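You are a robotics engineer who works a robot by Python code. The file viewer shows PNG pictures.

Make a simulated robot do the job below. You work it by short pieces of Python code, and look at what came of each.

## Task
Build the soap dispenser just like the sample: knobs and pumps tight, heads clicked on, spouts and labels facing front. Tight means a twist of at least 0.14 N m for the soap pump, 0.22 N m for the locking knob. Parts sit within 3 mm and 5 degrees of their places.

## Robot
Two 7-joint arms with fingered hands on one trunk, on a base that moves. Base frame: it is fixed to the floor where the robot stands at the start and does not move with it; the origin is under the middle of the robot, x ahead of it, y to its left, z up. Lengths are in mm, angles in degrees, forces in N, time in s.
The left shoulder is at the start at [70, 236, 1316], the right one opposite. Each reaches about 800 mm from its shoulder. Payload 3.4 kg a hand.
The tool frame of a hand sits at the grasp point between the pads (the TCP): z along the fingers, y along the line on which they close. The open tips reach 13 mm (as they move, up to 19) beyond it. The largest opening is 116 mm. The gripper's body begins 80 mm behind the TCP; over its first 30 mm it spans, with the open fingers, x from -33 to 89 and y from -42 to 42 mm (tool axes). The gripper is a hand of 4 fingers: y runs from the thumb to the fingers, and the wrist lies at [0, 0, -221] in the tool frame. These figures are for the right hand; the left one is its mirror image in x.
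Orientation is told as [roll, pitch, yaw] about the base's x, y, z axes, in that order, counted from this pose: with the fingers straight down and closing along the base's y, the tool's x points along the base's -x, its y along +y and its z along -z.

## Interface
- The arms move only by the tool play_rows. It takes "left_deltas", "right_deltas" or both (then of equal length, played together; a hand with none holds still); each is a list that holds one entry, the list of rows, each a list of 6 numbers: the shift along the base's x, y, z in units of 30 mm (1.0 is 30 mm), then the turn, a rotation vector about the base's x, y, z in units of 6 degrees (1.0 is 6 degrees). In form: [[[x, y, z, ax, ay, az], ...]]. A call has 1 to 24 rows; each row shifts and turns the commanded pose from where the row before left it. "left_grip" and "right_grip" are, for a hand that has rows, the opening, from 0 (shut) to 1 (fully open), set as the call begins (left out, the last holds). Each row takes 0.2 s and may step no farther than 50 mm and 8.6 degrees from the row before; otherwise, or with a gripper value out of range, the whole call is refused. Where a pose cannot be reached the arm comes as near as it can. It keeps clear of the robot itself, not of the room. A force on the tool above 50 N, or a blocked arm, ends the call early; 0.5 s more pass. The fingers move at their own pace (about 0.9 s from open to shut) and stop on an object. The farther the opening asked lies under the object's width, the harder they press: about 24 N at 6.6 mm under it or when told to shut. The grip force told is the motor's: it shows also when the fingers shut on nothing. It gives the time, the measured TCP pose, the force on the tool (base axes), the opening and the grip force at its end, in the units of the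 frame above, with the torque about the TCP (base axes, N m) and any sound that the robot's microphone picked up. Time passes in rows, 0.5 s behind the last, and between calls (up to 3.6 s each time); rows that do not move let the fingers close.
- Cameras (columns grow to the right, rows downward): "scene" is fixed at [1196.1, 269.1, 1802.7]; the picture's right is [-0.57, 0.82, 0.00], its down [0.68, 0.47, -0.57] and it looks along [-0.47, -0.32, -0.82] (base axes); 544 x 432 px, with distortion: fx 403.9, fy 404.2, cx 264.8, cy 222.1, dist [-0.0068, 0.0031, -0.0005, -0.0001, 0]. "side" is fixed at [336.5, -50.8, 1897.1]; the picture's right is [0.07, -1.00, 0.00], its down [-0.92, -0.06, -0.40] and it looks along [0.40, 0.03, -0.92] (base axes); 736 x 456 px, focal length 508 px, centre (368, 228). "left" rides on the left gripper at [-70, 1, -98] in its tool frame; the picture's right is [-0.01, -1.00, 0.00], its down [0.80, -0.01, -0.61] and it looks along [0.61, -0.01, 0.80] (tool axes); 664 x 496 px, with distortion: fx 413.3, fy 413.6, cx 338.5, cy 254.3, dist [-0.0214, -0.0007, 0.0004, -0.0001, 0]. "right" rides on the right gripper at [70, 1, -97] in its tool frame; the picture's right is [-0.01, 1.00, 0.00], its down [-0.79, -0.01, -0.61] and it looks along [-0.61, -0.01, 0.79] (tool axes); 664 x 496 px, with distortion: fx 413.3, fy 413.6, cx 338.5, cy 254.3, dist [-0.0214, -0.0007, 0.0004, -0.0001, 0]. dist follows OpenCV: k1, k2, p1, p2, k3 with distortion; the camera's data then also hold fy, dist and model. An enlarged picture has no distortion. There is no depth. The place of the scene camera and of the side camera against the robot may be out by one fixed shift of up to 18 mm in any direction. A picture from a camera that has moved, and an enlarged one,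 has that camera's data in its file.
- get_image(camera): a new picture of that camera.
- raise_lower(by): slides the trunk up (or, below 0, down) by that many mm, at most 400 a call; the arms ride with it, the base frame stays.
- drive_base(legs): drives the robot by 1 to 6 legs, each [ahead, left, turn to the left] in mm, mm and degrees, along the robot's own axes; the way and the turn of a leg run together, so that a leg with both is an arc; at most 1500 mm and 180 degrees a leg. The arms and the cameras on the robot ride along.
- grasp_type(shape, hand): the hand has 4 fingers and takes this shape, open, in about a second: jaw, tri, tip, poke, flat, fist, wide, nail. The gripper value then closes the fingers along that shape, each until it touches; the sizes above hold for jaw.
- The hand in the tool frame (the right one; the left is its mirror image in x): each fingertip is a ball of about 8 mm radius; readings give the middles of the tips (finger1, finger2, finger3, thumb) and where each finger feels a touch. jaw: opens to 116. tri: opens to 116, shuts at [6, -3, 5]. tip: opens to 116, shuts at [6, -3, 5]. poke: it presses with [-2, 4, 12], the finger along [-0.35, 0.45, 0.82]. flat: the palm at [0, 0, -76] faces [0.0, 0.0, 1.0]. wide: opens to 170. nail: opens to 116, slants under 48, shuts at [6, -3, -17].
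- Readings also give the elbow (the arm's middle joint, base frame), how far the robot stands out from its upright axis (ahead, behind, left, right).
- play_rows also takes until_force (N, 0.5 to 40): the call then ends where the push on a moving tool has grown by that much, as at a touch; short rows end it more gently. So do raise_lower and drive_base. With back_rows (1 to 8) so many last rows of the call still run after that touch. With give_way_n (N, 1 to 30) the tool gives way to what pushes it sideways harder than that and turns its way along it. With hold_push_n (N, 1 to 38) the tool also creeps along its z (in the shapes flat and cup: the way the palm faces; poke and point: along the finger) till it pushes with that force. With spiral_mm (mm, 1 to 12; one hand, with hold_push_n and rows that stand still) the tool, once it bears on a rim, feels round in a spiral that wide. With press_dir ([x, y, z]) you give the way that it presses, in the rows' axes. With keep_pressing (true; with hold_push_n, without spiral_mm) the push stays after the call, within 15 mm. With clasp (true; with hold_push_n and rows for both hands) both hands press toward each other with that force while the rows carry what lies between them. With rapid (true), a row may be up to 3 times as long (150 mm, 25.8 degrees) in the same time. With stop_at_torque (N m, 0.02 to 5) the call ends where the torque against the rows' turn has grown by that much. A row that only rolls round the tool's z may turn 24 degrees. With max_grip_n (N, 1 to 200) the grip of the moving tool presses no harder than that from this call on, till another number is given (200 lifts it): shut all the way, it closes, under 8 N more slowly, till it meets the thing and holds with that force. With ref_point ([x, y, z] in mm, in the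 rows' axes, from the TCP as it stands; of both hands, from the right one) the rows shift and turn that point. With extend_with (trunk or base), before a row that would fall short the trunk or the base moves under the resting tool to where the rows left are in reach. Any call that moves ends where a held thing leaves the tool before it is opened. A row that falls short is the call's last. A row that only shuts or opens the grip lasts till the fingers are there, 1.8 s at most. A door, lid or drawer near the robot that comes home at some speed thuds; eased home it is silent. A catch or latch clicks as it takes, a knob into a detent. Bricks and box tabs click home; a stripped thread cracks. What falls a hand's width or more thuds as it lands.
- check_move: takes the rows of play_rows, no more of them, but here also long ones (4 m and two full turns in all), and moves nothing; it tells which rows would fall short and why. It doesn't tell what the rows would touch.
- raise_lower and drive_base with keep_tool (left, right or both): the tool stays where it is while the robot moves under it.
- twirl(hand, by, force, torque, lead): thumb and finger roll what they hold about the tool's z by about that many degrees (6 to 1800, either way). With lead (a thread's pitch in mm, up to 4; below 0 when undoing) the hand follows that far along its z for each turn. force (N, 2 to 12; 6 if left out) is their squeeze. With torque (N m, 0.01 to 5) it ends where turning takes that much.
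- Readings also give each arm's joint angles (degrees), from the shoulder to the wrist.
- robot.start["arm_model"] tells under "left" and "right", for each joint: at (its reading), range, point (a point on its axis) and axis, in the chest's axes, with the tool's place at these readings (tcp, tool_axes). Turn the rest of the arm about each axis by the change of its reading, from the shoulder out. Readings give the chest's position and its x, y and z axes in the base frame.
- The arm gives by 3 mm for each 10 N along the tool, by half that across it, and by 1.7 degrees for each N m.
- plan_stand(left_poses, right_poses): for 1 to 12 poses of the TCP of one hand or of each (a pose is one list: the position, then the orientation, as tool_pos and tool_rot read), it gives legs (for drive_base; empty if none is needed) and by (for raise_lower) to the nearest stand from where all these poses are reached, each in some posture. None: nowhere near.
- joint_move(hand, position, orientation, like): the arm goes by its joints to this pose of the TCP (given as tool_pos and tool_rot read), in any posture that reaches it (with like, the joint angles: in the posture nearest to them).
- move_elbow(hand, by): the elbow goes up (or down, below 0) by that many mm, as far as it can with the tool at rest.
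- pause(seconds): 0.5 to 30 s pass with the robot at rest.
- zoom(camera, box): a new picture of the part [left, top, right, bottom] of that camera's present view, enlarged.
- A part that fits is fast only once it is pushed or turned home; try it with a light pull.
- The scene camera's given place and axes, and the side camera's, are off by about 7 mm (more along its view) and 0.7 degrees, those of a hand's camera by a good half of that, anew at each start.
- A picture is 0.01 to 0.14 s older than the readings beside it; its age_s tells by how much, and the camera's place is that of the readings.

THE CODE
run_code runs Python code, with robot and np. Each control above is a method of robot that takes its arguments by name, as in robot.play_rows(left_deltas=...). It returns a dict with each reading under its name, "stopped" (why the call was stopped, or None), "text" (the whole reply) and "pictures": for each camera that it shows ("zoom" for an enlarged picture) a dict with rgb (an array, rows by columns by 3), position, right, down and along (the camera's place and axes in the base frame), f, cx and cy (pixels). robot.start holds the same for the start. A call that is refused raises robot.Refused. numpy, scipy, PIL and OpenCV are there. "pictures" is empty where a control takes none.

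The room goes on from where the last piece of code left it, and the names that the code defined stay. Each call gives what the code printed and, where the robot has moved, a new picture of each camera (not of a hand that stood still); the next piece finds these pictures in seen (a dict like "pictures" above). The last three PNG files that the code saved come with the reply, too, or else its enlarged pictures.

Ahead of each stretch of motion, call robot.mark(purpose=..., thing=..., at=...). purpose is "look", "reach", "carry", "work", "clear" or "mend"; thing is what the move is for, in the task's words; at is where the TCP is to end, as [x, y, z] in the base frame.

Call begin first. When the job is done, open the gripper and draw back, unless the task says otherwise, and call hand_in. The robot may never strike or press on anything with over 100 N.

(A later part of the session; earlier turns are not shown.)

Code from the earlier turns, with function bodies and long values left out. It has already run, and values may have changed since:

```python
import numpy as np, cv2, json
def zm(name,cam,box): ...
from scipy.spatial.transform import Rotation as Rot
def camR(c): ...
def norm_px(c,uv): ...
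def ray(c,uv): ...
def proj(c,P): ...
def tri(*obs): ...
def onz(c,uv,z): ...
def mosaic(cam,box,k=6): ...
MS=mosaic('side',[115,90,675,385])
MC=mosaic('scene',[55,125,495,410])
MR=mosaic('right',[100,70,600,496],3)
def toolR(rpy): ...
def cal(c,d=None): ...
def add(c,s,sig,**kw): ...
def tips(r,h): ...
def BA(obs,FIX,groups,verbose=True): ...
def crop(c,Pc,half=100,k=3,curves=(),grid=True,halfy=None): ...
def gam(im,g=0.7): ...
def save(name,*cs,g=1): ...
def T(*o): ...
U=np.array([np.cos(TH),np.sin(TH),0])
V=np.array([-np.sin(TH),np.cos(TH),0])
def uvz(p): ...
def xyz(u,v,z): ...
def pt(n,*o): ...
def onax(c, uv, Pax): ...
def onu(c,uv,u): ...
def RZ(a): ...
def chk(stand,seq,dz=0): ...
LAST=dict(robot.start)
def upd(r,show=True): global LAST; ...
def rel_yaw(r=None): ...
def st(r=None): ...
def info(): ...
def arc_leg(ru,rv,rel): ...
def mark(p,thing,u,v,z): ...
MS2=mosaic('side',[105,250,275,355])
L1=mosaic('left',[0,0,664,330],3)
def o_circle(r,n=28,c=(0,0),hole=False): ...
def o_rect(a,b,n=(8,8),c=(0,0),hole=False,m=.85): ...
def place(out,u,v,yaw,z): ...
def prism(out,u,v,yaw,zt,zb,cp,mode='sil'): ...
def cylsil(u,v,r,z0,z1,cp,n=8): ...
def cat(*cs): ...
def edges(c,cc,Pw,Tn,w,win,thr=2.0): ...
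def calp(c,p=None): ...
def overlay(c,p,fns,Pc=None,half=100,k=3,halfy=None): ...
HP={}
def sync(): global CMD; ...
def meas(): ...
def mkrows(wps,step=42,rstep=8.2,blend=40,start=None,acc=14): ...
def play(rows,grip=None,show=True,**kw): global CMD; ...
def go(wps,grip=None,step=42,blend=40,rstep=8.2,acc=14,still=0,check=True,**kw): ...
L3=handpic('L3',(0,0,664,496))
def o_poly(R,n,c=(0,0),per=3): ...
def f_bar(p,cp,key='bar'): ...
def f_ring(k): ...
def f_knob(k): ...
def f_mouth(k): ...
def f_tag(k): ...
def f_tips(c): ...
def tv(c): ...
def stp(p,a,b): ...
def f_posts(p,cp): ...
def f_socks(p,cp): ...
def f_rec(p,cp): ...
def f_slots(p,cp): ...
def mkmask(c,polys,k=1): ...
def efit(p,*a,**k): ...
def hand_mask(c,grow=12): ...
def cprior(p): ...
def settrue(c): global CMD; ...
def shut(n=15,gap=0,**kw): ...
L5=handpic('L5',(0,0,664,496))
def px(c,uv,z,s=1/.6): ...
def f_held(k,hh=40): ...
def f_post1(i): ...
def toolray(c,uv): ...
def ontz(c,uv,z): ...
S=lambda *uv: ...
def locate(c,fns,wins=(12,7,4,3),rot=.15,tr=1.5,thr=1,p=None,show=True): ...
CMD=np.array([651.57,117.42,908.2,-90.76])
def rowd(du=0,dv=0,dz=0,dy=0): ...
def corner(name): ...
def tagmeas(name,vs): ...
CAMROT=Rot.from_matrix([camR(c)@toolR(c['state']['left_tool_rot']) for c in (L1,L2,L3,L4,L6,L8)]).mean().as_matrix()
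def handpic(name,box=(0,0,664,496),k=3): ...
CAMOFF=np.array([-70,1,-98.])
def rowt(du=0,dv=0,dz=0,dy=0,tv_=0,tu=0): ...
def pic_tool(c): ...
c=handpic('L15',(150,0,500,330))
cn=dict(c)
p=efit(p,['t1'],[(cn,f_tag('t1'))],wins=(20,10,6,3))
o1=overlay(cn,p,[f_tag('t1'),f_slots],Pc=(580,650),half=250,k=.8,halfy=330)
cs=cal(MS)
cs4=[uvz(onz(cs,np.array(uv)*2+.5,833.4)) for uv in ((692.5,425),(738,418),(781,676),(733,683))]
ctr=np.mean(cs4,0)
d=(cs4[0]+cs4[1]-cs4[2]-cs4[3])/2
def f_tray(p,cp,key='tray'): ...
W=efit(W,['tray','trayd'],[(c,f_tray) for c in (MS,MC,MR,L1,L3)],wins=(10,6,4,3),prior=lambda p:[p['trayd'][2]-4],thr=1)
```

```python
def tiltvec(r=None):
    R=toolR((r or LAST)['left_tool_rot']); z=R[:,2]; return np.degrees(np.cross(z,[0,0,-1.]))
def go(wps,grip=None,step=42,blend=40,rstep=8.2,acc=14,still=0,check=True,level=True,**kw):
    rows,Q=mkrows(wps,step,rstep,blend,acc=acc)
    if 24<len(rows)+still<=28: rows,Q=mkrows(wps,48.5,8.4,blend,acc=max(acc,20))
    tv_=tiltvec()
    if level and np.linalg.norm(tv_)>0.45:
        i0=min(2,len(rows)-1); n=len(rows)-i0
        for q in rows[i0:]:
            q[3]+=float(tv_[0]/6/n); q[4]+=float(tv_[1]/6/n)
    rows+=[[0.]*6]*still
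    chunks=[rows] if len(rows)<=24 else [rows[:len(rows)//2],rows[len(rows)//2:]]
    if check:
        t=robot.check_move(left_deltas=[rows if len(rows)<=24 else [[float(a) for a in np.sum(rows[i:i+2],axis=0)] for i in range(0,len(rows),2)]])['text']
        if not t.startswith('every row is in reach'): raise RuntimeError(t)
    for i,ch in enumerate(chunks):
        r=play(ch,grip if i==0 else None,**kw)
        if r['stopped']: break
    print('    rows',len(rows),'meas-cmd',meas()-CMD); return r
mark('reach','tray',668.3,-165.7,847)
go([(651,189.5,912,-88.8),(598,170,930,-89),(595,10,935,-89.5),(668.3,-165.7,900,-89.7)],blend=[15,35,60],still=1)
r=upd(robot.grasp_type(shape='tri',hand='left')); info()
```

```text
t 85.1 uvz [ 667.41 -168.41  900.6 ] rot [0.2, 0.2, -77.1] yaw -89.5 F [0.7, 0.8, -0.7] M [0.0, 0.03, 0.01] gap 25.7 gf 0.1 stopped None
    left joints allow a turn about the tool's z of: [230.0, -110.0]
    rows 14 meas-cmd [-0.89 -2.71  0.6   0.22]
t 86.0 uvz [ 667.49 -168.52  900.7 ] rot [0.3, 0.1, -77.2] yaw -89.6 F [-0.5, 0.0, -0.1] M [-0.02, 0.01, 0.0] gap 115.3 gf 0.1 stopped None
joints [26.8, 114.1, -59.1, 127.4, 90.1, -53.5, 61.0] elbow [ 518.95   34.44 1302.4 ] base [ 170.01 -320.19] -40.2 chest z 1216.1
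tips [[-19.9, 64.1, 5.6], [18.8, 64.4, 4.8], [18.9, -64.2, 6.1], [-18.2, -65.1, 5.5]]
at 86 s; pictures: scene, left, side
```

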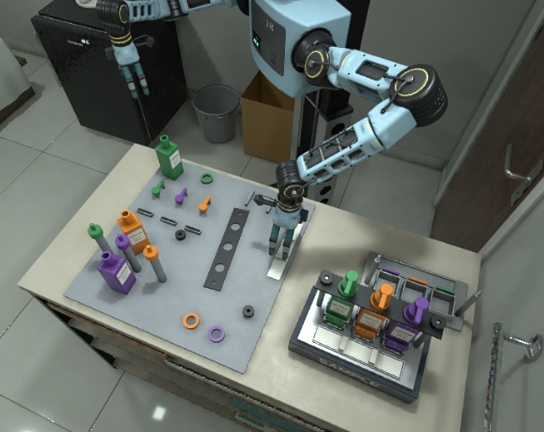

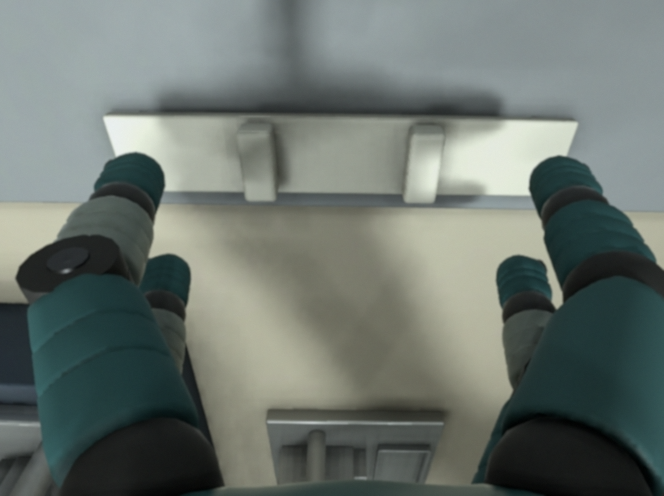

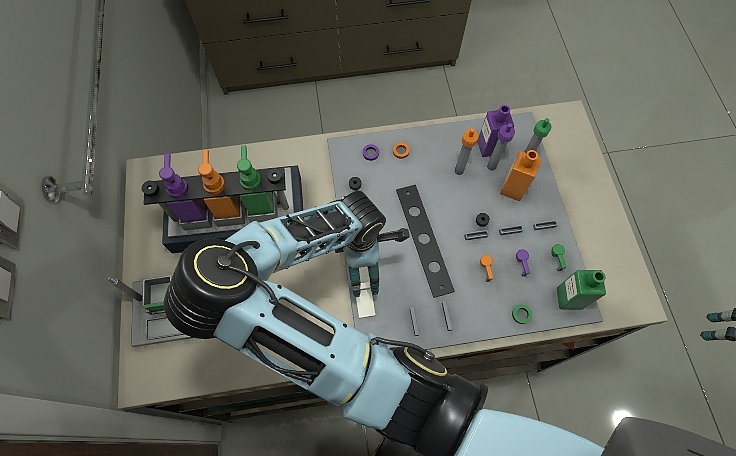

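```python
c=handpic('L16'); hand_mask(c); q=locate(c,[f_tray],wins=(14,8,4,3),rot=.1)
mark('reach','tray',706,-160,847)
go([(704,-162,878,-89.7)],grip=30,step=14,acc=7,still=2); info()
c=handpic('L17'); save('a1',cv2.resize(c['rgb'],None,fx=.5,fy=.5,interpolation=cv2.INTER_AREA),g=.8)
```

```text
fit [(72, 0.36)]
dp [ 0.57  0.24 -1.47] [-0.02 -0.01 -0.04] sd [0.11 0.13 0.13 0.09 0.07 0.05]
true TCP [ 667.53 -166.54  900.85  -89.44]
t 88.0 uvz [ 704.01 -162.62  877.5 ] rot [0.0, 0.1, -77.5] yaw -89.9 F [-0.3, -0.2, -0.3] M [-0.02, -0.01, 0.04] gap 28.4 gf 0.1 stopped None
    left_mean force: [0.11, -0.2, -0.06] | left joints allow a turn about the tool's z of: [220.0, -110.0]
    rows 7 meas-cmd [ 0.01 -0.62 -0.5  -0.18]
joints [25.2, 106.7, -58.1, 116.9, 90.0, -55.0, 55.5] elbow [ 535.82   25.93 1275.  ] base [ 170.01 -320.19] -40.2 chest z 1216.1
tips [[-19.0, 19.2, 3.5], [18.9, 20.0, 3.7], [19.3, -19.6, 3.5], [-19.3, -21.4, 4.1]]
at 88 s; pictures: scene, left, side, a1.png
```

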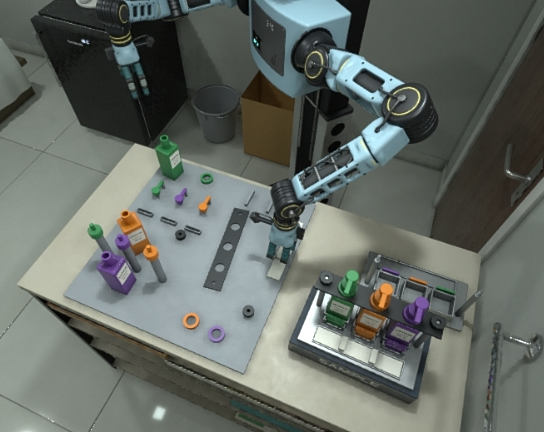

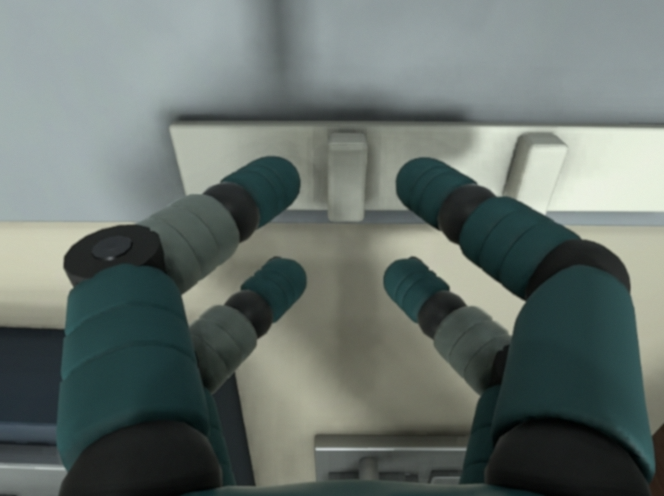

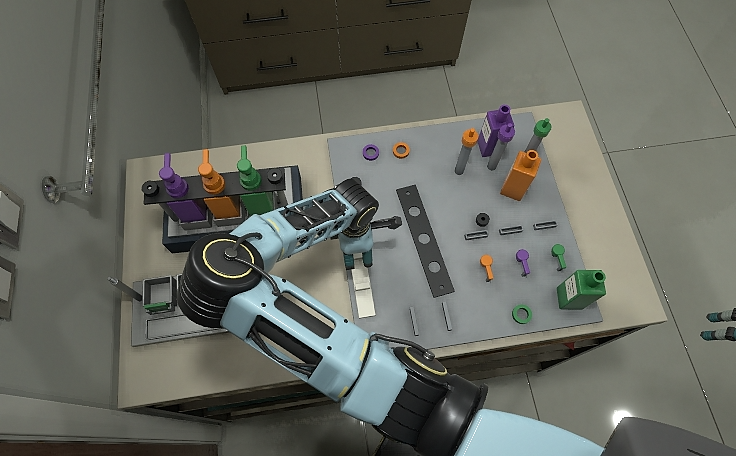

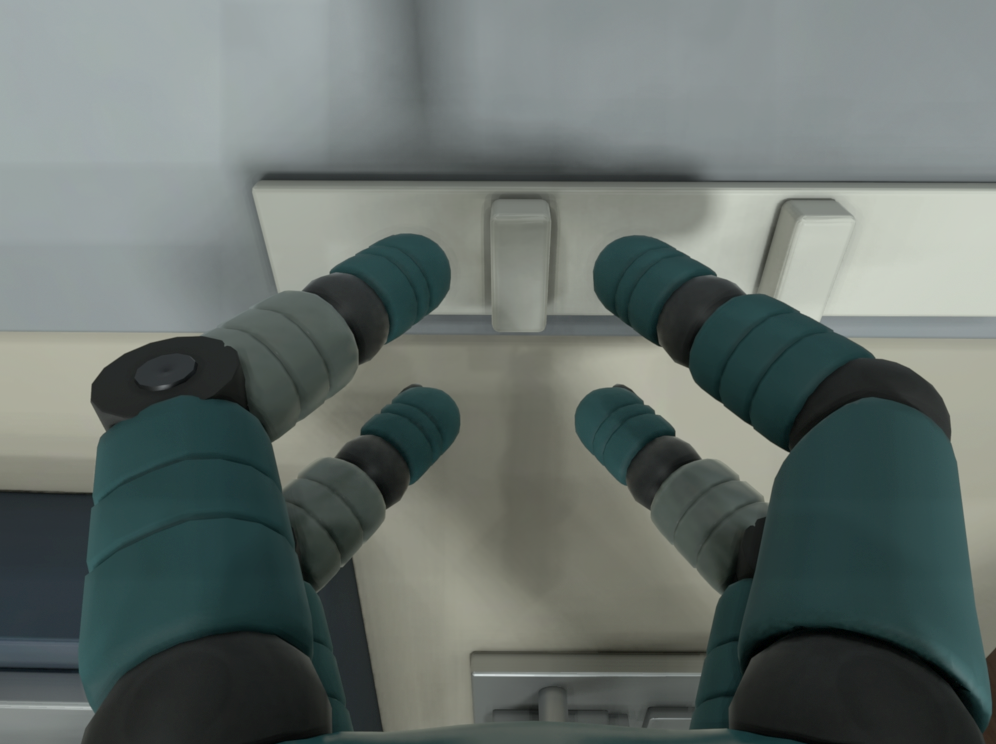

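```python
c=HP['L17']; hand_mask(c); q=locate(c,[f_tray],wins=(14,8,4,3),rot=.1)
mark('reach','tray',668.3,-165.7,847.5)
r=upd(robot.grasp_type(shape='jaw',hand='left'))
go([(668.5,-165.7,872,-89.7),(668.5,-165.7,858,-89.7)],grip=98,step=14,acc=7,blend=10,still=1); info()
c=handpic('L18'); hand_mask(c); q=locate(c,[f_tray],wins=(14,8,4,3),rot=.1)
save('a1',overlay(c,q,[f_tray],Pc=(1000,600),half=990,k=.55,halfy=400),g=.8)
```

```text
fit [(54, 0.35)]
dp [ 0.04  0.54 -0.09] [-0.01 -0.1   0.12] sd [0.08 0.1  0.16 0.1  0.08 0.05]
true TCP [ 704.79 -160.8   877.05  -89.92]
t 88.9 uvz [ 704.01 -162.62  877.5 ] rot [0.0, 0.1, -77.5] yaw -89.9 F [-0.1, 0.2, -0.3] M [0.0, 0.02, 0.03] gap 113.7 gf 0.0 stopped None
t 90.4 uvz [ 668.25 -167.87  858.5 ] rot [0.0, 0.1, -77.5] yaw -89.9 F [0.6, -1.1, 0.1] M [0.02, -0.02, -0.03] gap 98.2 gf 0.2 stopped None
    left joints allow a turn about the tool's z of: [230.0, -110.0]
    rows 6 meas-cmd [-0.25 -2.17  0.5  -0.18]
joints [23.0, 107.8, -61.3, 123.4, 83.5, -50.2, 63.4] elbow [ 537.86   24.97 1277.3 ] base [ 170.01 -320.19] -40.2 chest z 1216.1
tips [[-19.3, 55.8, 4.9], [18.9, 55.8, 4.9], [19.0, -56.6, 5.1], [-19.2, -57.2, 5.0]]
fit [(66, 0.56)]
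dp [-0.51  0.8   0.63] [-0.03 -0.04  0.  ] sd [0.07 0.07 0.08 0.09 0.06 0.05]
true TCP [ 668.51 -165.87  858.55  -89.91]
at 90 s; pictures: scene, left, side, a1.png
```

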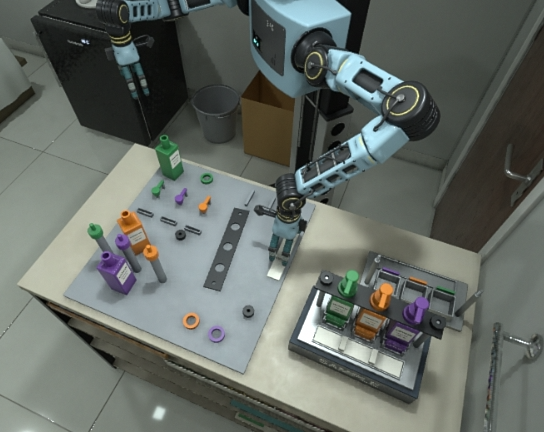

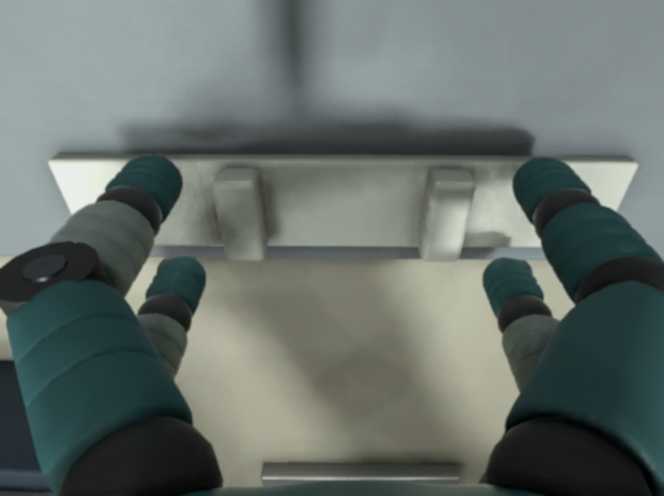

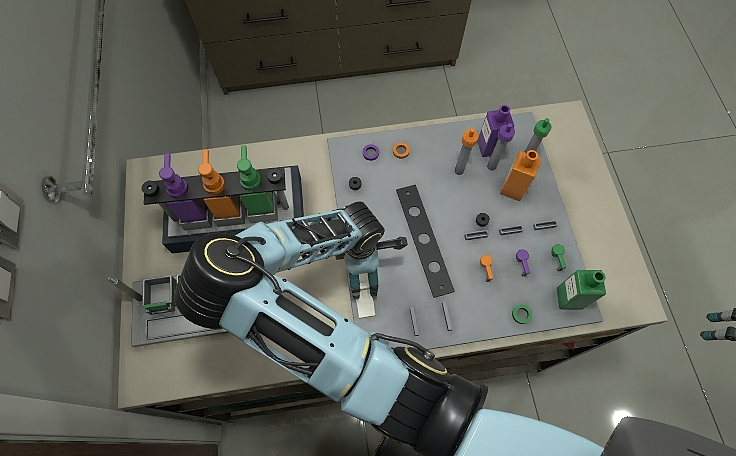

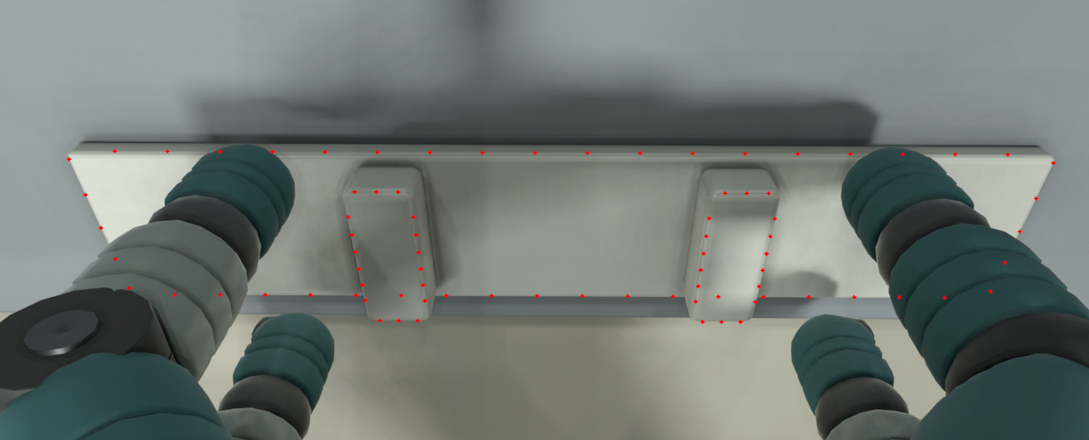

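```python
def restate(c):
    t,R=pic_tool(c); s=dict(c['state']); s['left_tool_pos']=t; s['left_tool_rot']=Rot.from_matrix(R@np.diag([-1.,1,-1])).as_euler('xyz',degrees=True); c['state']=s; c['tcp']=t
def f_tips2(c,key):
    s=c['state']; R=toolR(s['left_tool_rot']); t0=np.array(s['left_tool_pos']); tp=np.array(s['left_fingertips'])
    ym=np.abs(tp[:,1]).mean(); zm=tp[:,2].mean(); sg=np.sign(tp[:,:2])
    def f(p,cp):
        out=[]; r=p['tipr']
        for a in np.c_[sg[:,0]*19,sg[:,1]*(ym+p[key]),np.full(4,5. if ym>21.5 else zm)]:
            C=t0+R@(a+p['off']); d=C-cp; D=np.linalg.norm(d); d/=D; fd=R@np.array([0,-np.sign(a[1])*.5,.85]); e1=fd-d*(fd@d); e1/=np.linalg.norm(e1); e2=np.cross(d,e1)
            an=np.radians(np.linspace(-55,55,12)); rr=r*np.sqrt(1-(r/D)**2)
            out.append((C-d*r*r/D+rr*(np.outer(np.cos(an),e1)+np.outer(np.sin(an),e2)),np.outer(-np.sin(an),e1)+np.outer(np.cos(an),e2),np.ones(12)))
        return cat(*out)
    return f
for k in ('L2','L3','L9','L12','L16','L17','L18'):
    c=HP[k]; restate(c); cn=tv(c); cn.pop('mask',None); p={'tipr':7.3,'off':np.array([-1,-.5,0.]),'g':0.}
    q=efit(p,['off','g'],[(cn,f_tips2(c,'g'))],wins=(16,8,4),sig=1.5,thr=1,verbose=False); print(k,q['off'],q['g'])
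```

```text
L2 [-0.15 -0.77  1.56] 0.32623944066185956
L3 [ 0.   -0.78  2.25] 0.08361673688331288
L9 [ 0.67 -1.15  3.72] 0.28269738893590507
L12 [-0.26 -0.85  2.1 ] -0.23044486680799914
L16 [-5.36 -0.38 -8.9 ] -4.793118671615524
L17 [ 0.41 -1.33  3.4 ] 1.323997890660816
L18 [ 0.34 -1.29  2.33] 0.6294463242684215
at 90 s; pictures: none, as the robot has not moved
```

```python
go([(669.2,-165.0,847.8,-89.7)],step=6,acc=4,until_force=4)
r=shut(14)
c=handpic('L19'); hand_mask(c,4)
def inhand(c,fn,key,init,wins=(14,8,4,3),prior=None,extra=None):
    p=dict(W); p.update(extra or {}); p[key]=np.array(init,float); p0=p[key].copy()
    q=efit(p,[key],[(c,fn)],wins=wins,prior=prior or (lambda p:[(p[key]-p0)/3]),thr=1)
    R=toolR(c['state']['left_tool_rot']); print(key,q[key],'sd',q['_sd'].get(key)); return q
q=inhand(c,f_tray,'tray',W['tray']); t=uvz(c['tcp']); print('tcp',t,rel_yaw(c['state']),'tray-tcp',q['tray'][[0,1,3]]-t)
save('a1',overlay(c,q,[f_tray],Pc=(1000,650),half=990,k=.55,halfy=400),g=.8)
```

```text
t 91.5 uvz [ 669.33 -166.68  848.  ] rot [0.0, 0.0, -77.1] yaw -89.5 F [0.9, 0.0, -0.7] M [0.02, 0.01, 0.0] gap 97.5 gf 0.1 stopped None
    left joints allow a turn about the tool's z of: [230.0, -100.0]
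    rows 3 meas-cmd [ 0.13 -1.68  0.2   0.22]
t 93.3 uvz [ 669.37 -166.48  848.  ] rot [0.1, 0.0, -77.1] yaw -89.5 F [-0.5, -0.8, -0.4] M [0.01, 0.0, -0.04] gap 56.8 gf 14.2 stopped None
    left_mean force: [0.08, -0.09, 0.05] | left_touch: [[-12.2, 26.2, 2.6], [18.6, 37.1, 5.0], [18.4, -46.5, 2.7], [-11.3, -34.0, 1.6]] | left joints allow a turn about the tool's z of: [230.0, -100.0]
    tips [[-19.4, 25.8, 4.9], [19.2, 41.7, 4.4], [18.8, -52.1, 3.9], [-18.6, -30.5, 4.2]]
fit [(26, 0.34)]
tray [ 669.88 -168.61    0.32  839.37] sd [0.09 0.14 0.05 0.24]
tcp [ 669.24 -165.53  847.58] -89.33643101047147 tray-tcp [ 0.64 -3.07 -8.21]
at 93 s; pictures: scene, left, side, a1.png
```

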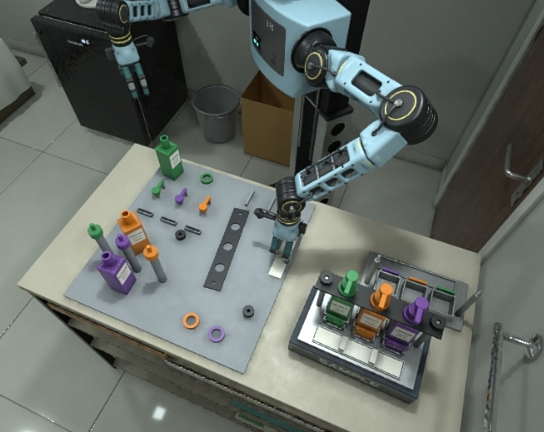

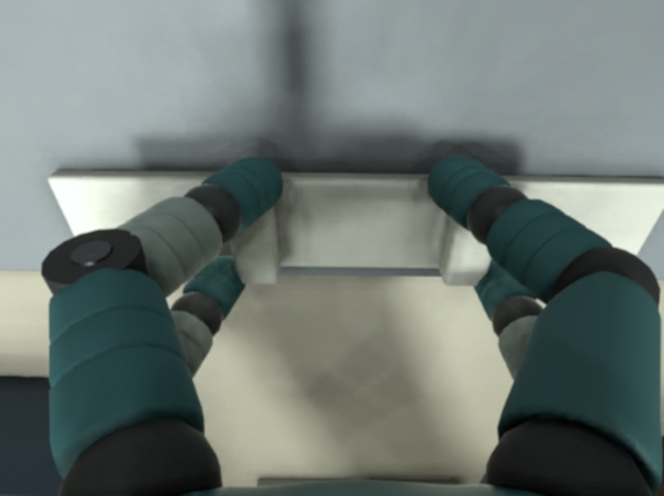

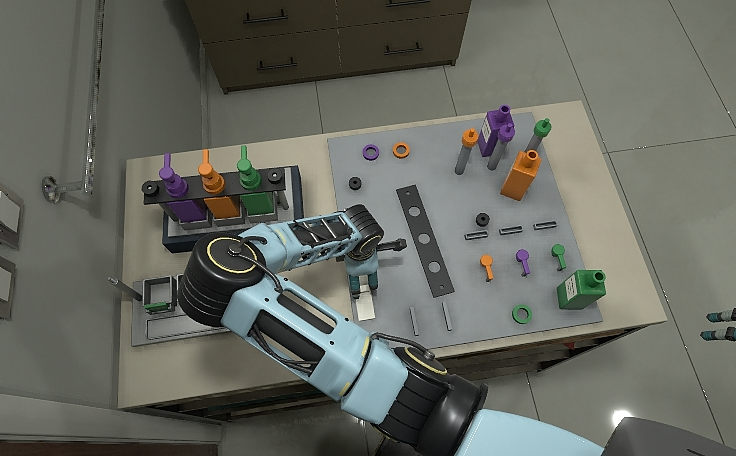

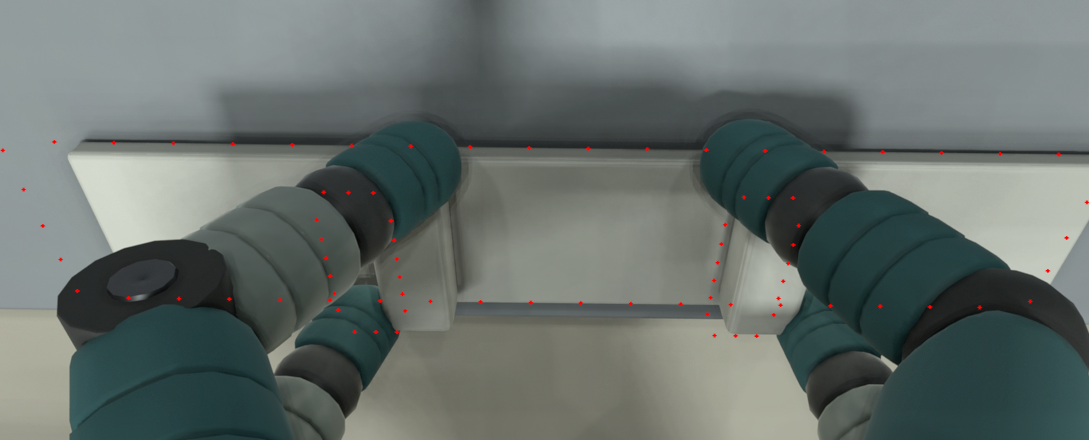

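```python
mark('carry','tray',608,194,847)
sync(); go([CMD+[0,0,28,0]],step=10,acc=5)
c=handpic('L20'); hand_mask(c,4)
def tilted(curve,u,v,z,a,b):
    R=Rot.from_rotvec(np.radians(a*U+b*V)).as_matrix(); o=xyz(u,v,z)
    return (curve[0]-o)@R.T+o,curve[1]@R.T,curve[2]
def f_tray6(p,cp):
    u,v,yaw,z,a,b=p['t6']; q=dict(p); q['tray']=p['t6'][:4]; return tilted(f_tray(q,cp),u,v,z,a,b)
t=uvz(c['tcp'])
q=inhand(c,f_tray6,'t6',[t[0]-5,t[1]+3,0.3,t[2]-14,0,0],wins=(24,12,6,3)); print('tcp',t,rel_yaw(c['state']),'tray-tcp',q['t6'][[0,1,3]]-t)
e=mosaic('scene',[250,205,330,290],6)
save('a1',overlay(c,q,[f_tray6],Pc=(1000,650),half=990,k=.55,halfy=400),overlay(e,q,[f_tray6],half=200,k=1,halfy=220),g=.8)
```

```text
t 94.9 uvz [ 668.77 -165.94  876.4 ] rot [0.0, 0.0, -77.1] yaw -89.5 F [-0.3, 0.0, -0.3] M [0.02, -0.01, -0.01] gap 56.6 gf 14.2 stopped None
    left_touch: [[-13.3, 25.6, 3.0], [19.6, 37.1, 4.9], [18.7, -47.6, 2.9], [-12.8, -34.2, 2.2]] | left joints allow a turn about the tool's z of: [230.0, -110.0]
    rows 4 meas-cmd [-0.6   0.54  0.4   0.  ]
fit [(34, 0.54)]
t6 [ 661.93 -164.4     0.65  862.6    -1.29    0.47] sd [0.08 0.1  0.07 0.13 0.26 0.09]
tcp [ 667.95 -166.09  876.18] -89.45896490147416 tray-tcp [ -6.02   1.69 -13.57]
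at 95 s; pictures: scene, left, side, a1.png
```

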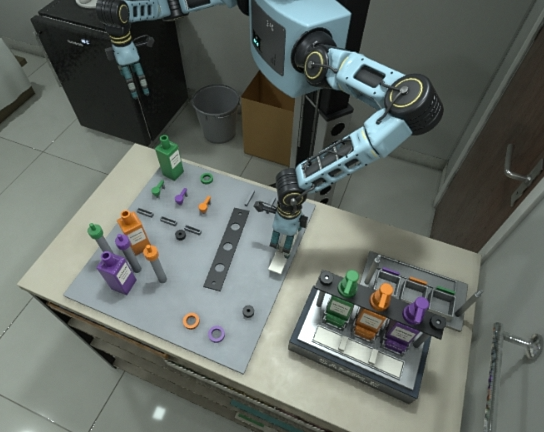

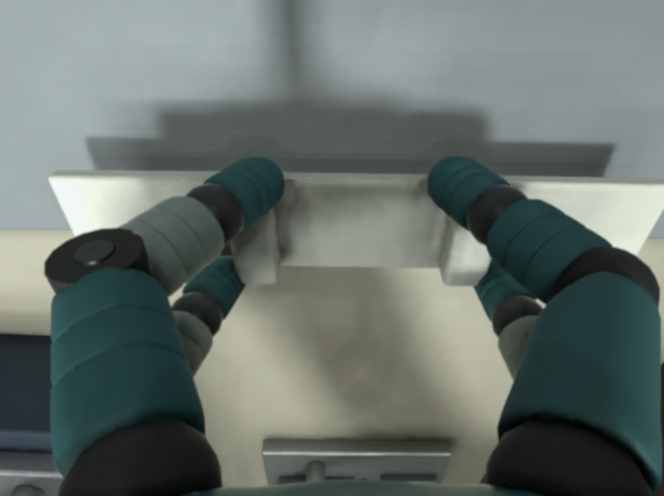

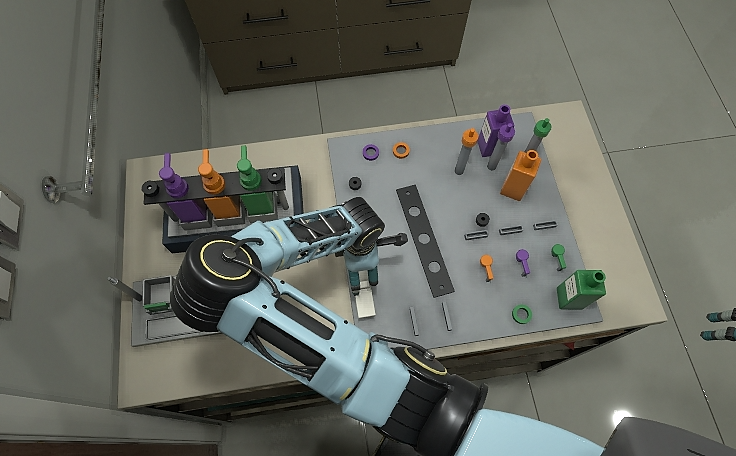

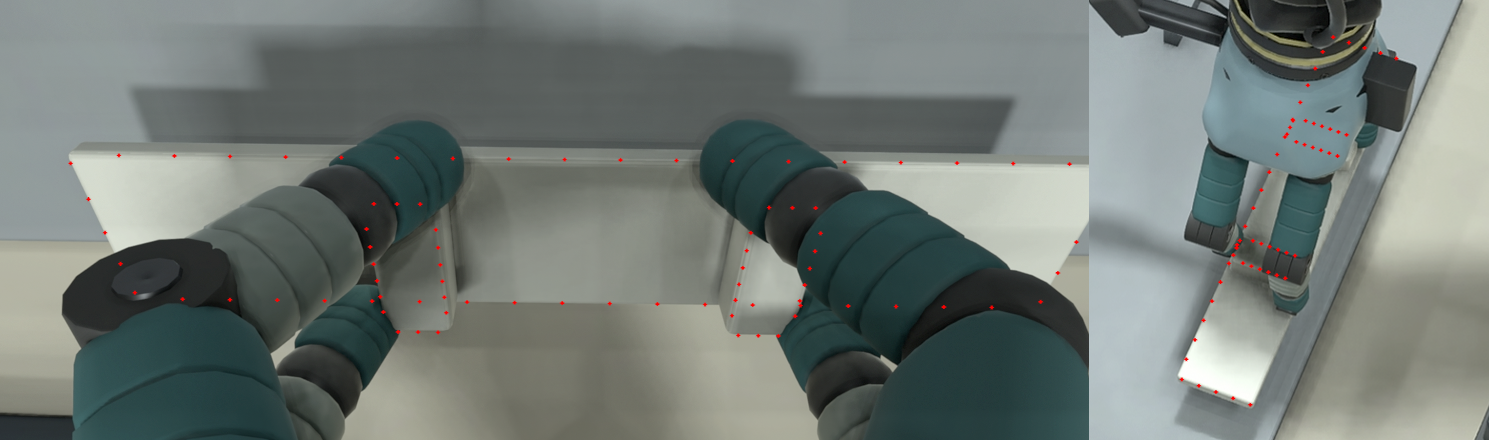

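```python
CMD=np.r_[t,rel_yaw(c['state'])]
go([(610,-75,892,-160),(606,60,890,-180.1),(610.1,182.8,884,-180.1),(610.1,182.8,862,-180.1)],blend=[60,60,15],step=36,still=1); info()
c=handpic('L21'); hand_mask(c,4); t=uvz(c['tcp'])
q=inhand(c,f_tray6,'t6',[t[0]+1.7,t[1]+6,-90,t[2]-13.6,0,0],wins=(14,8,5,3)); print('tcp',t,rel_yaw(c['state']),'tray-tcp',q['t6'][[0,1,3]]-t)
save('a1',overlay(c,q,[f_tray6,f_rec,f_slots,f_socks,f_posts],Pc=(1000,750),half=990,k=.75,halfy=550),g=.8)
```

```text
t 98.9 uvz [609.92 183.5  861.9 ] rot [0.1, -0.2, -167.4] yaw -179.8 F [-0.1, -0.2, -0.9] M [-0.01, -0.02, 0.01] gap 55.0 gf 14.0 stopped None
    left_touch: [[-11.3, 22.9, 2.1], [18.6, 36.7, 4.7], [19.3, -46.9, 4.3], [-11.2, -33.3, 1.3]] | left joints allow a turn about the tool's z of: [60.0, -300.0]
    rows 19 meas-cmd [-0.18  0.7  -0.1   0.32]
joints [58.9, 130.4, -115.7, 86.8, 121.9, -45.2, -111.7] elbow [ 408.05   79.57 1287.9 ] base [ 170.01 -320.19] -40.2 chest z 1217.1
tips [[-18.6, 21.4, 2.9], [19.2, 41.7, 4.4], [19.6, -51.6, 4.4], [-19.3, -30.0, 4.3]]
fit [(27, 1.0)]
t6 [610.28 191.35 -89.22 847.84   0.54  -1.  ] sd [0.11 0.09 0.09 0.12 0.1  0.42]
tcp [608.91 185.86 861.27] -179.8578118901924 tray-tcp [  1.37   5.48 -13.43]
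at 99 s; pictures: scene, left, side, a1.png
```

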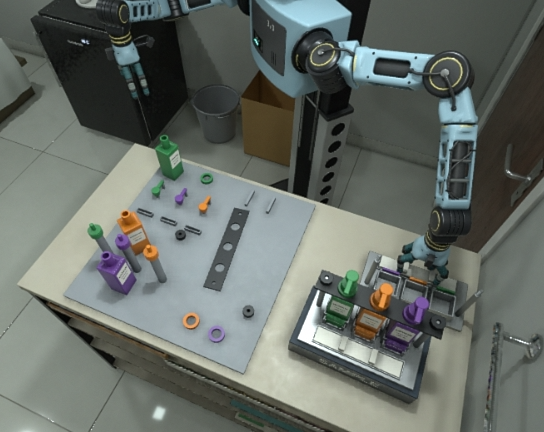

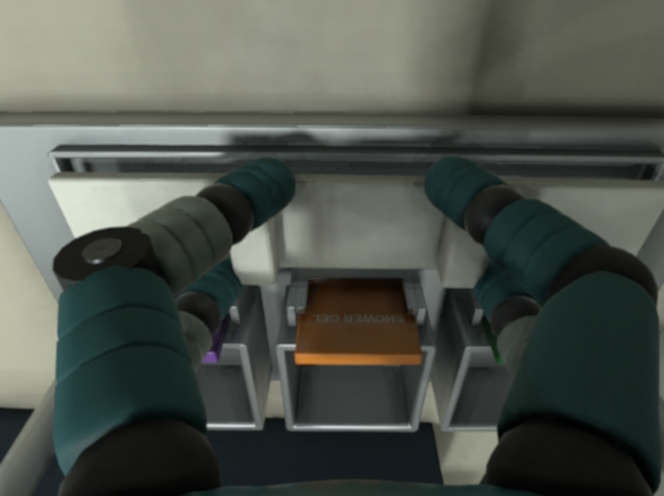

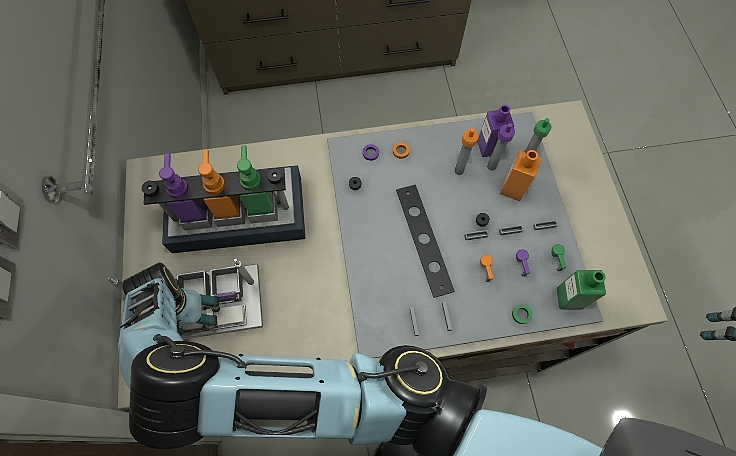

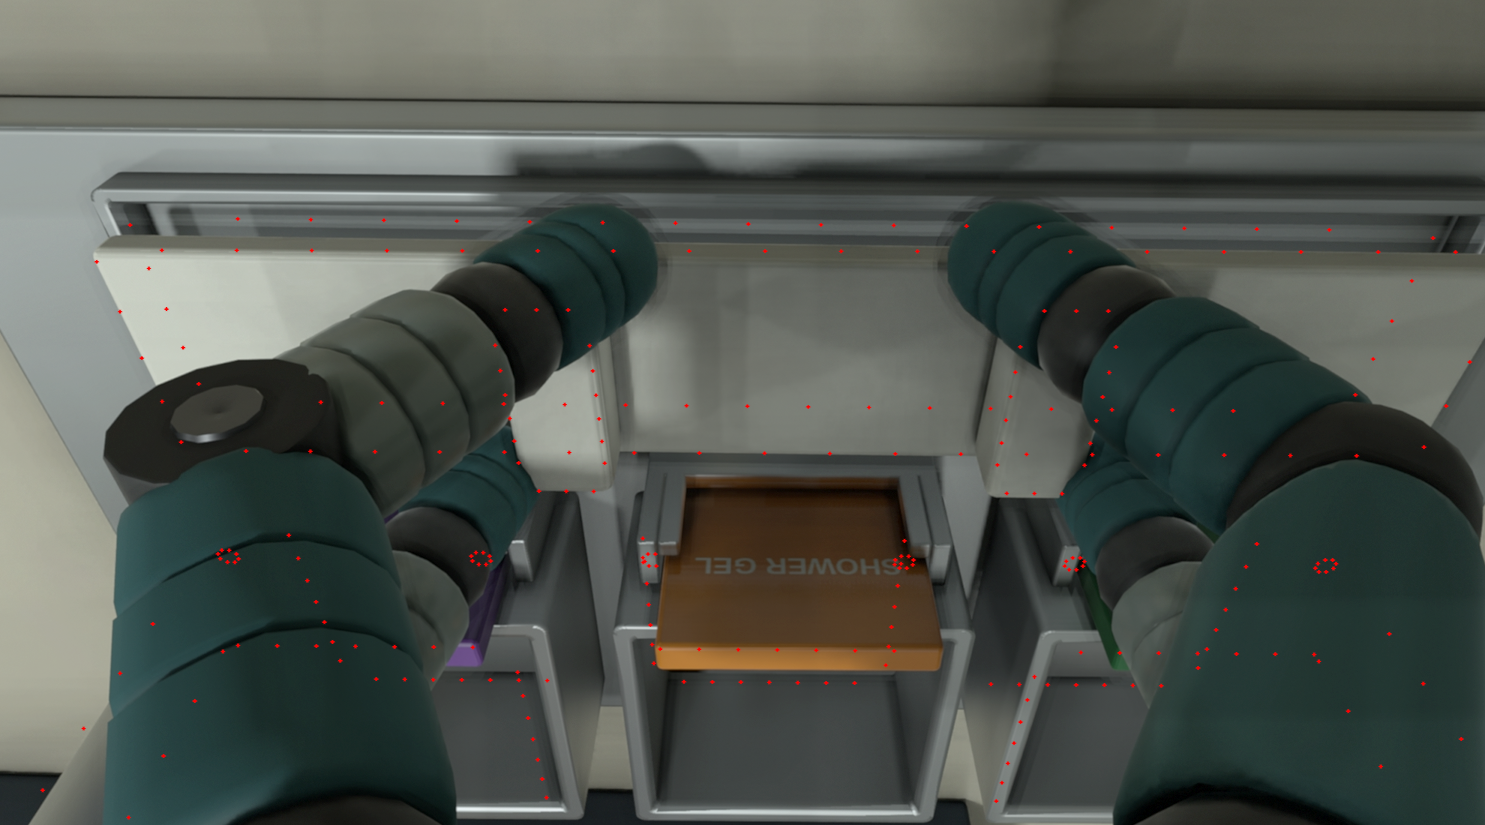

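```python
def f_rim(p,cp):
    c_,a,b=p['recd']; z=p['st'][3]
    return prism(o_rect(a,b,(8,24),hole=True,m=.97),*stp(p,c_,0),p['st'][2],z+5.3,z,cp,'sil')
def f_plate(p,cp):
    c_,a,b,t_=p['plated']; z=p['st'][3]
    return prism(o_rect(a,b,(14,24),m=.92),*stp(p,c_,0),p['st'][2],z,z-t_,cp,'sil')
W['plated']=np.array([-32,68,135,10.])
W=efit(W,['plated'],[(MS2,f_plate),(L5,f_plate),(HP['L10'],f_plate),(MC,f_plate)],wins=(16,8,4),thr=1); print(W['plated'])
c['dp']=np.r_[xyz(2.5,-3.2,0),0,0,0]
m=c['mask'].copy(); tq=np.array([proj(cal(c),xyz(q['t6'][0]+a,q['t6'][1]+b,q['t6'][3]+h)) for a,b,h in ((-19,-101,-4),(-19,101,-4),(19,101,0),(19,-101,0))]); cb=dict(c); cb['mask']=cv2.fillPoly(m,[tq.astype(np.int32)],1)
fB=[f_rim,f_slots,f_socks,f_plate,f_posts]
qq=locate(cb,fB,wins=(12,7,4,3),tr=3); c['dp']=cb['dp']; t=CMD[:3]
q=inhand(c,f_tray6,'t6',[t[0]+1.5,t[1]+5.6,-89.4,t[2]-13.5,0,0],wins=(8,5,3)); print('recess',stp(W,W['recd'][0],0))
save('a1',overlay(c,q,[f_tray6]+fB,Pc=(1000,700),half=990,k=.75,halfy=500),g=.8)
```

```text
fit [(74, 0.45), (17, 0.26), (15, 0.67), (52, 0.82)]
[-29.95  69.35 133.86  -3.23]
fit [(23, 1.16), (11, 1.12), (22, 0.43), (27, 0.25), (1, 1.32)]
dp [ 2.1  -2.65  1.05] [ 0.09 -0.05 -0.07] sd [0.05 0.08 0.11 0.06 0.08 0.04]
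true TCP [ 611.01  183.22  862.32 -179.93]
fit [(27, 0.83)]
t6 [612.98 188.9  -89.33 848.31   0.18  -0.5 ] sd [0.16 0.06 0.12 0.21 0.17 0.42]
recess (np.float64(611.7680342553565), np.float64(188.78261767145975))
at 99 s; pictures: a1.png
```

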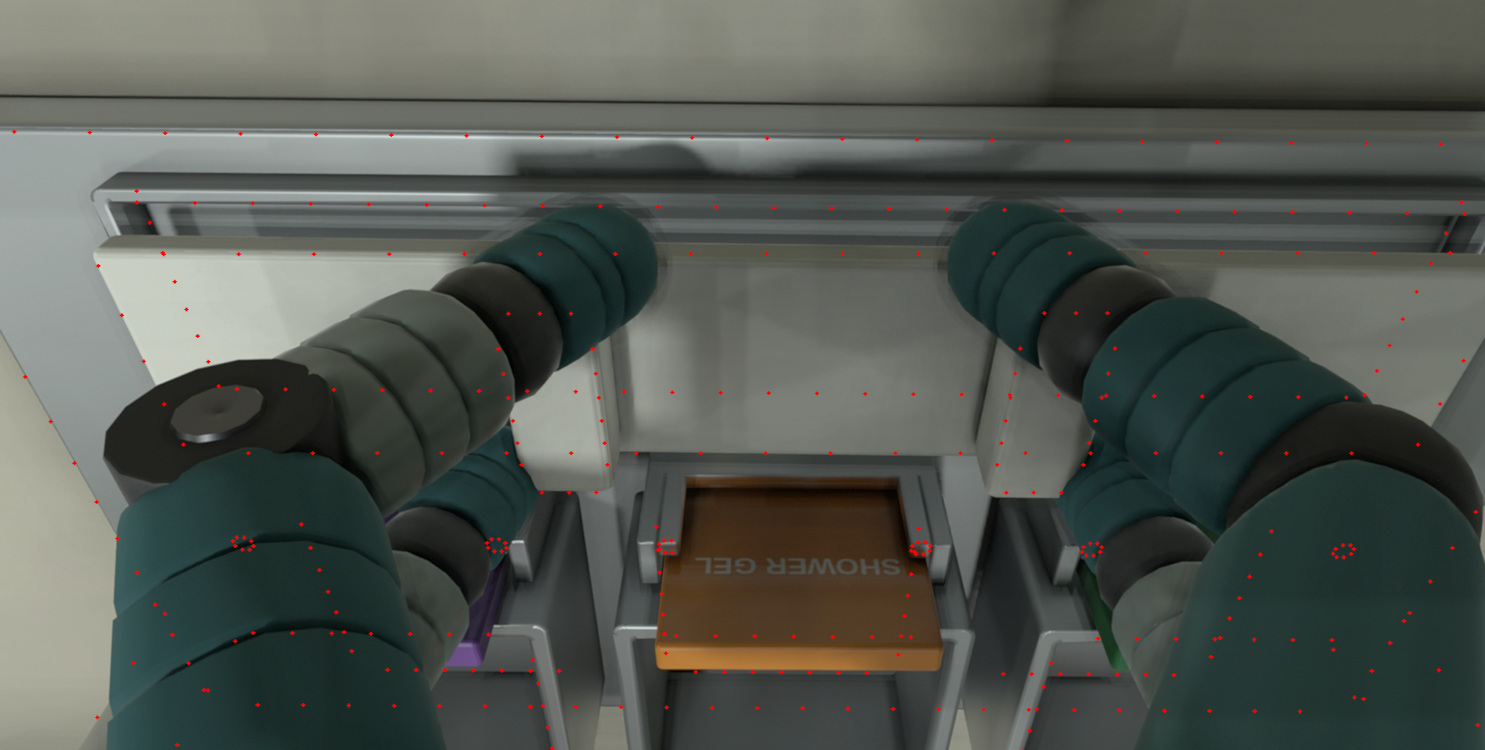

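```python
r=play([rowd(-.8,.1,-1.2,-.35),rowd(-.4,.1,-1.3,-.2),rowd(dz=-1.3),rowd(dz=-1.3),rowd(dz=-1.3),rowd(dz=-1.3),rowd(dz=-2),rowd(dz=-2),rowd(dz=-1.5)],until_force=4)
c=handpic('L22',(0,60,664,300)); save('a1',cv2.resize(c['rgb'],None,fx=.75,fy=.75,interpolation=cv2.INTER_AREA),g=.8)
```

```text
t 101.3 uvz [609.81 183.43 851.9 ] rot [0.4, -0.2, -168.0] yaw -180.4 F [-0.8, 0.4, 0.0] M [-0.01, -0.01, 0.18] gap 54.6 gf 13.9 stopped stopped in row 9 (left hand): the force on the tool changed by as much as was asked; the commanded pose now lies on the row's line, as far along as the tool got
    left_touch: [[-11.7, 23.6, 1.3], [19.5, 36.4, 4.8], [18.7, -46.9, 3.4], [-13.7, -32.8, 5.1]] | left joints allow a turn about the tool's z of: [60.0, -310.0] | stopped in row 9 (left hand): the force on the tool changed by as much as was asked; the commanded pose now lies on the row's line, as far along as the tool got
at 101 s; pictures: scene, left, side, a1.png
```

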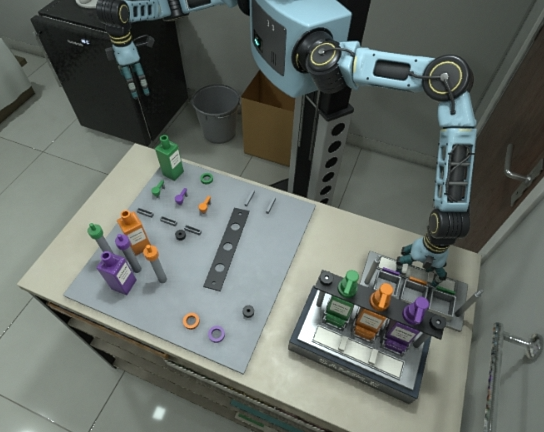

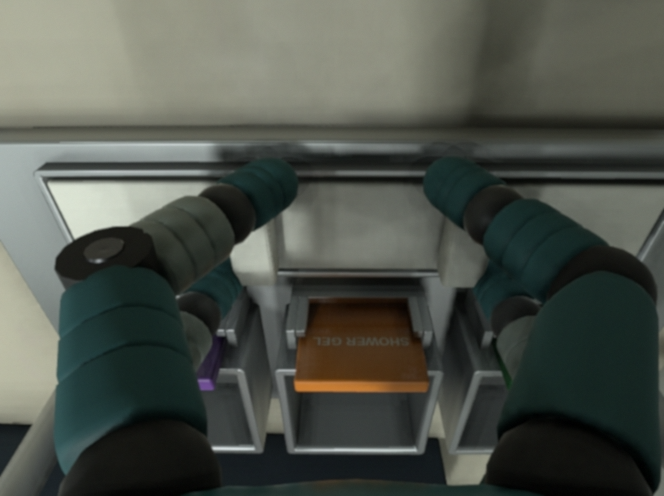

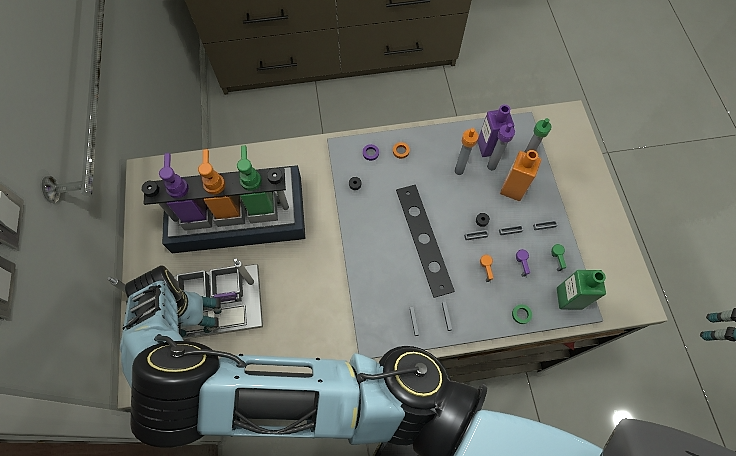

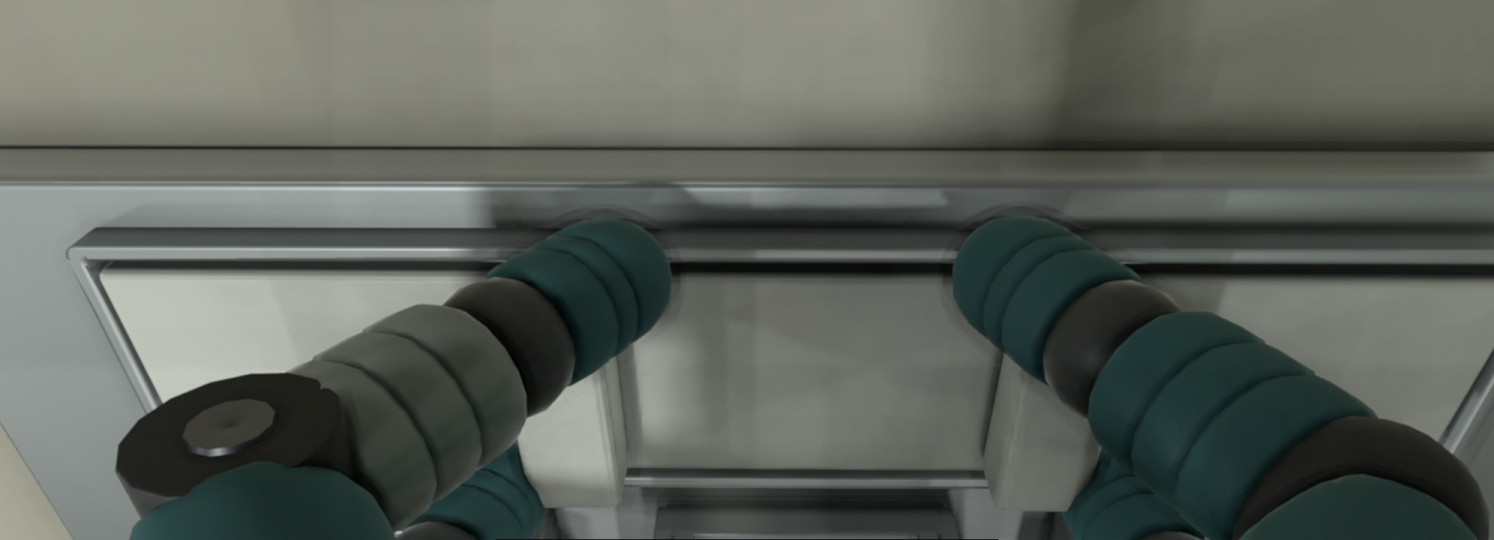

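```python
mark('clear','tray',610,183,900)
r=play([rowd(dz=.6)],grip=98)
c=handpic('L23'); hand_mask(c,4); c['dp']=np.r_[xyz(2,-2.6,1),0,0,0]
qq=locate(c,fB,wins=(12,7,4,3),tr=3)
q=inhand(c,f_tray6,'t6',[611.8,188.8,-90,836.4,0,0],wins=(8,5,3))
save('a1',overlay(c,q,[f_tray6,f_slots],Pc=(1000,700),half=990,k=.6,halfy=400),g=.8)
```

```text
t 102.5 uvz [610.49 183.28 851.4 ] rot [0.3, 0.0, -168.5] yaw -180.9 F [0.0, -0.4, 0.4] M [-0.02, 0.0, -0.01] gap 100.4 gf 0.1 stopped None
    left joints allow a turn about the tool's z of: [60.0, -310.0]
fit [(27, 1.37), (14, 1.52), (17, 0.2), (22, 0.87), (0, None)]
dp [ 0.73 -1.85  1.66] [ 0.11 -0.2   0.12] sd [0.07 0.1  0.15 0.1  0.11 0.06]
true TCP [ 611.77  180.87  852.89 -180.7 ]
fit [(43, 0.42)]
t6 [611.11 188.76 -89.8  836.59   0.21   3.34] sd [0.12 0.07 0.12 0.18 0.2  0.25]
at 103 s; pictures: scene, left, side, a1.png
```

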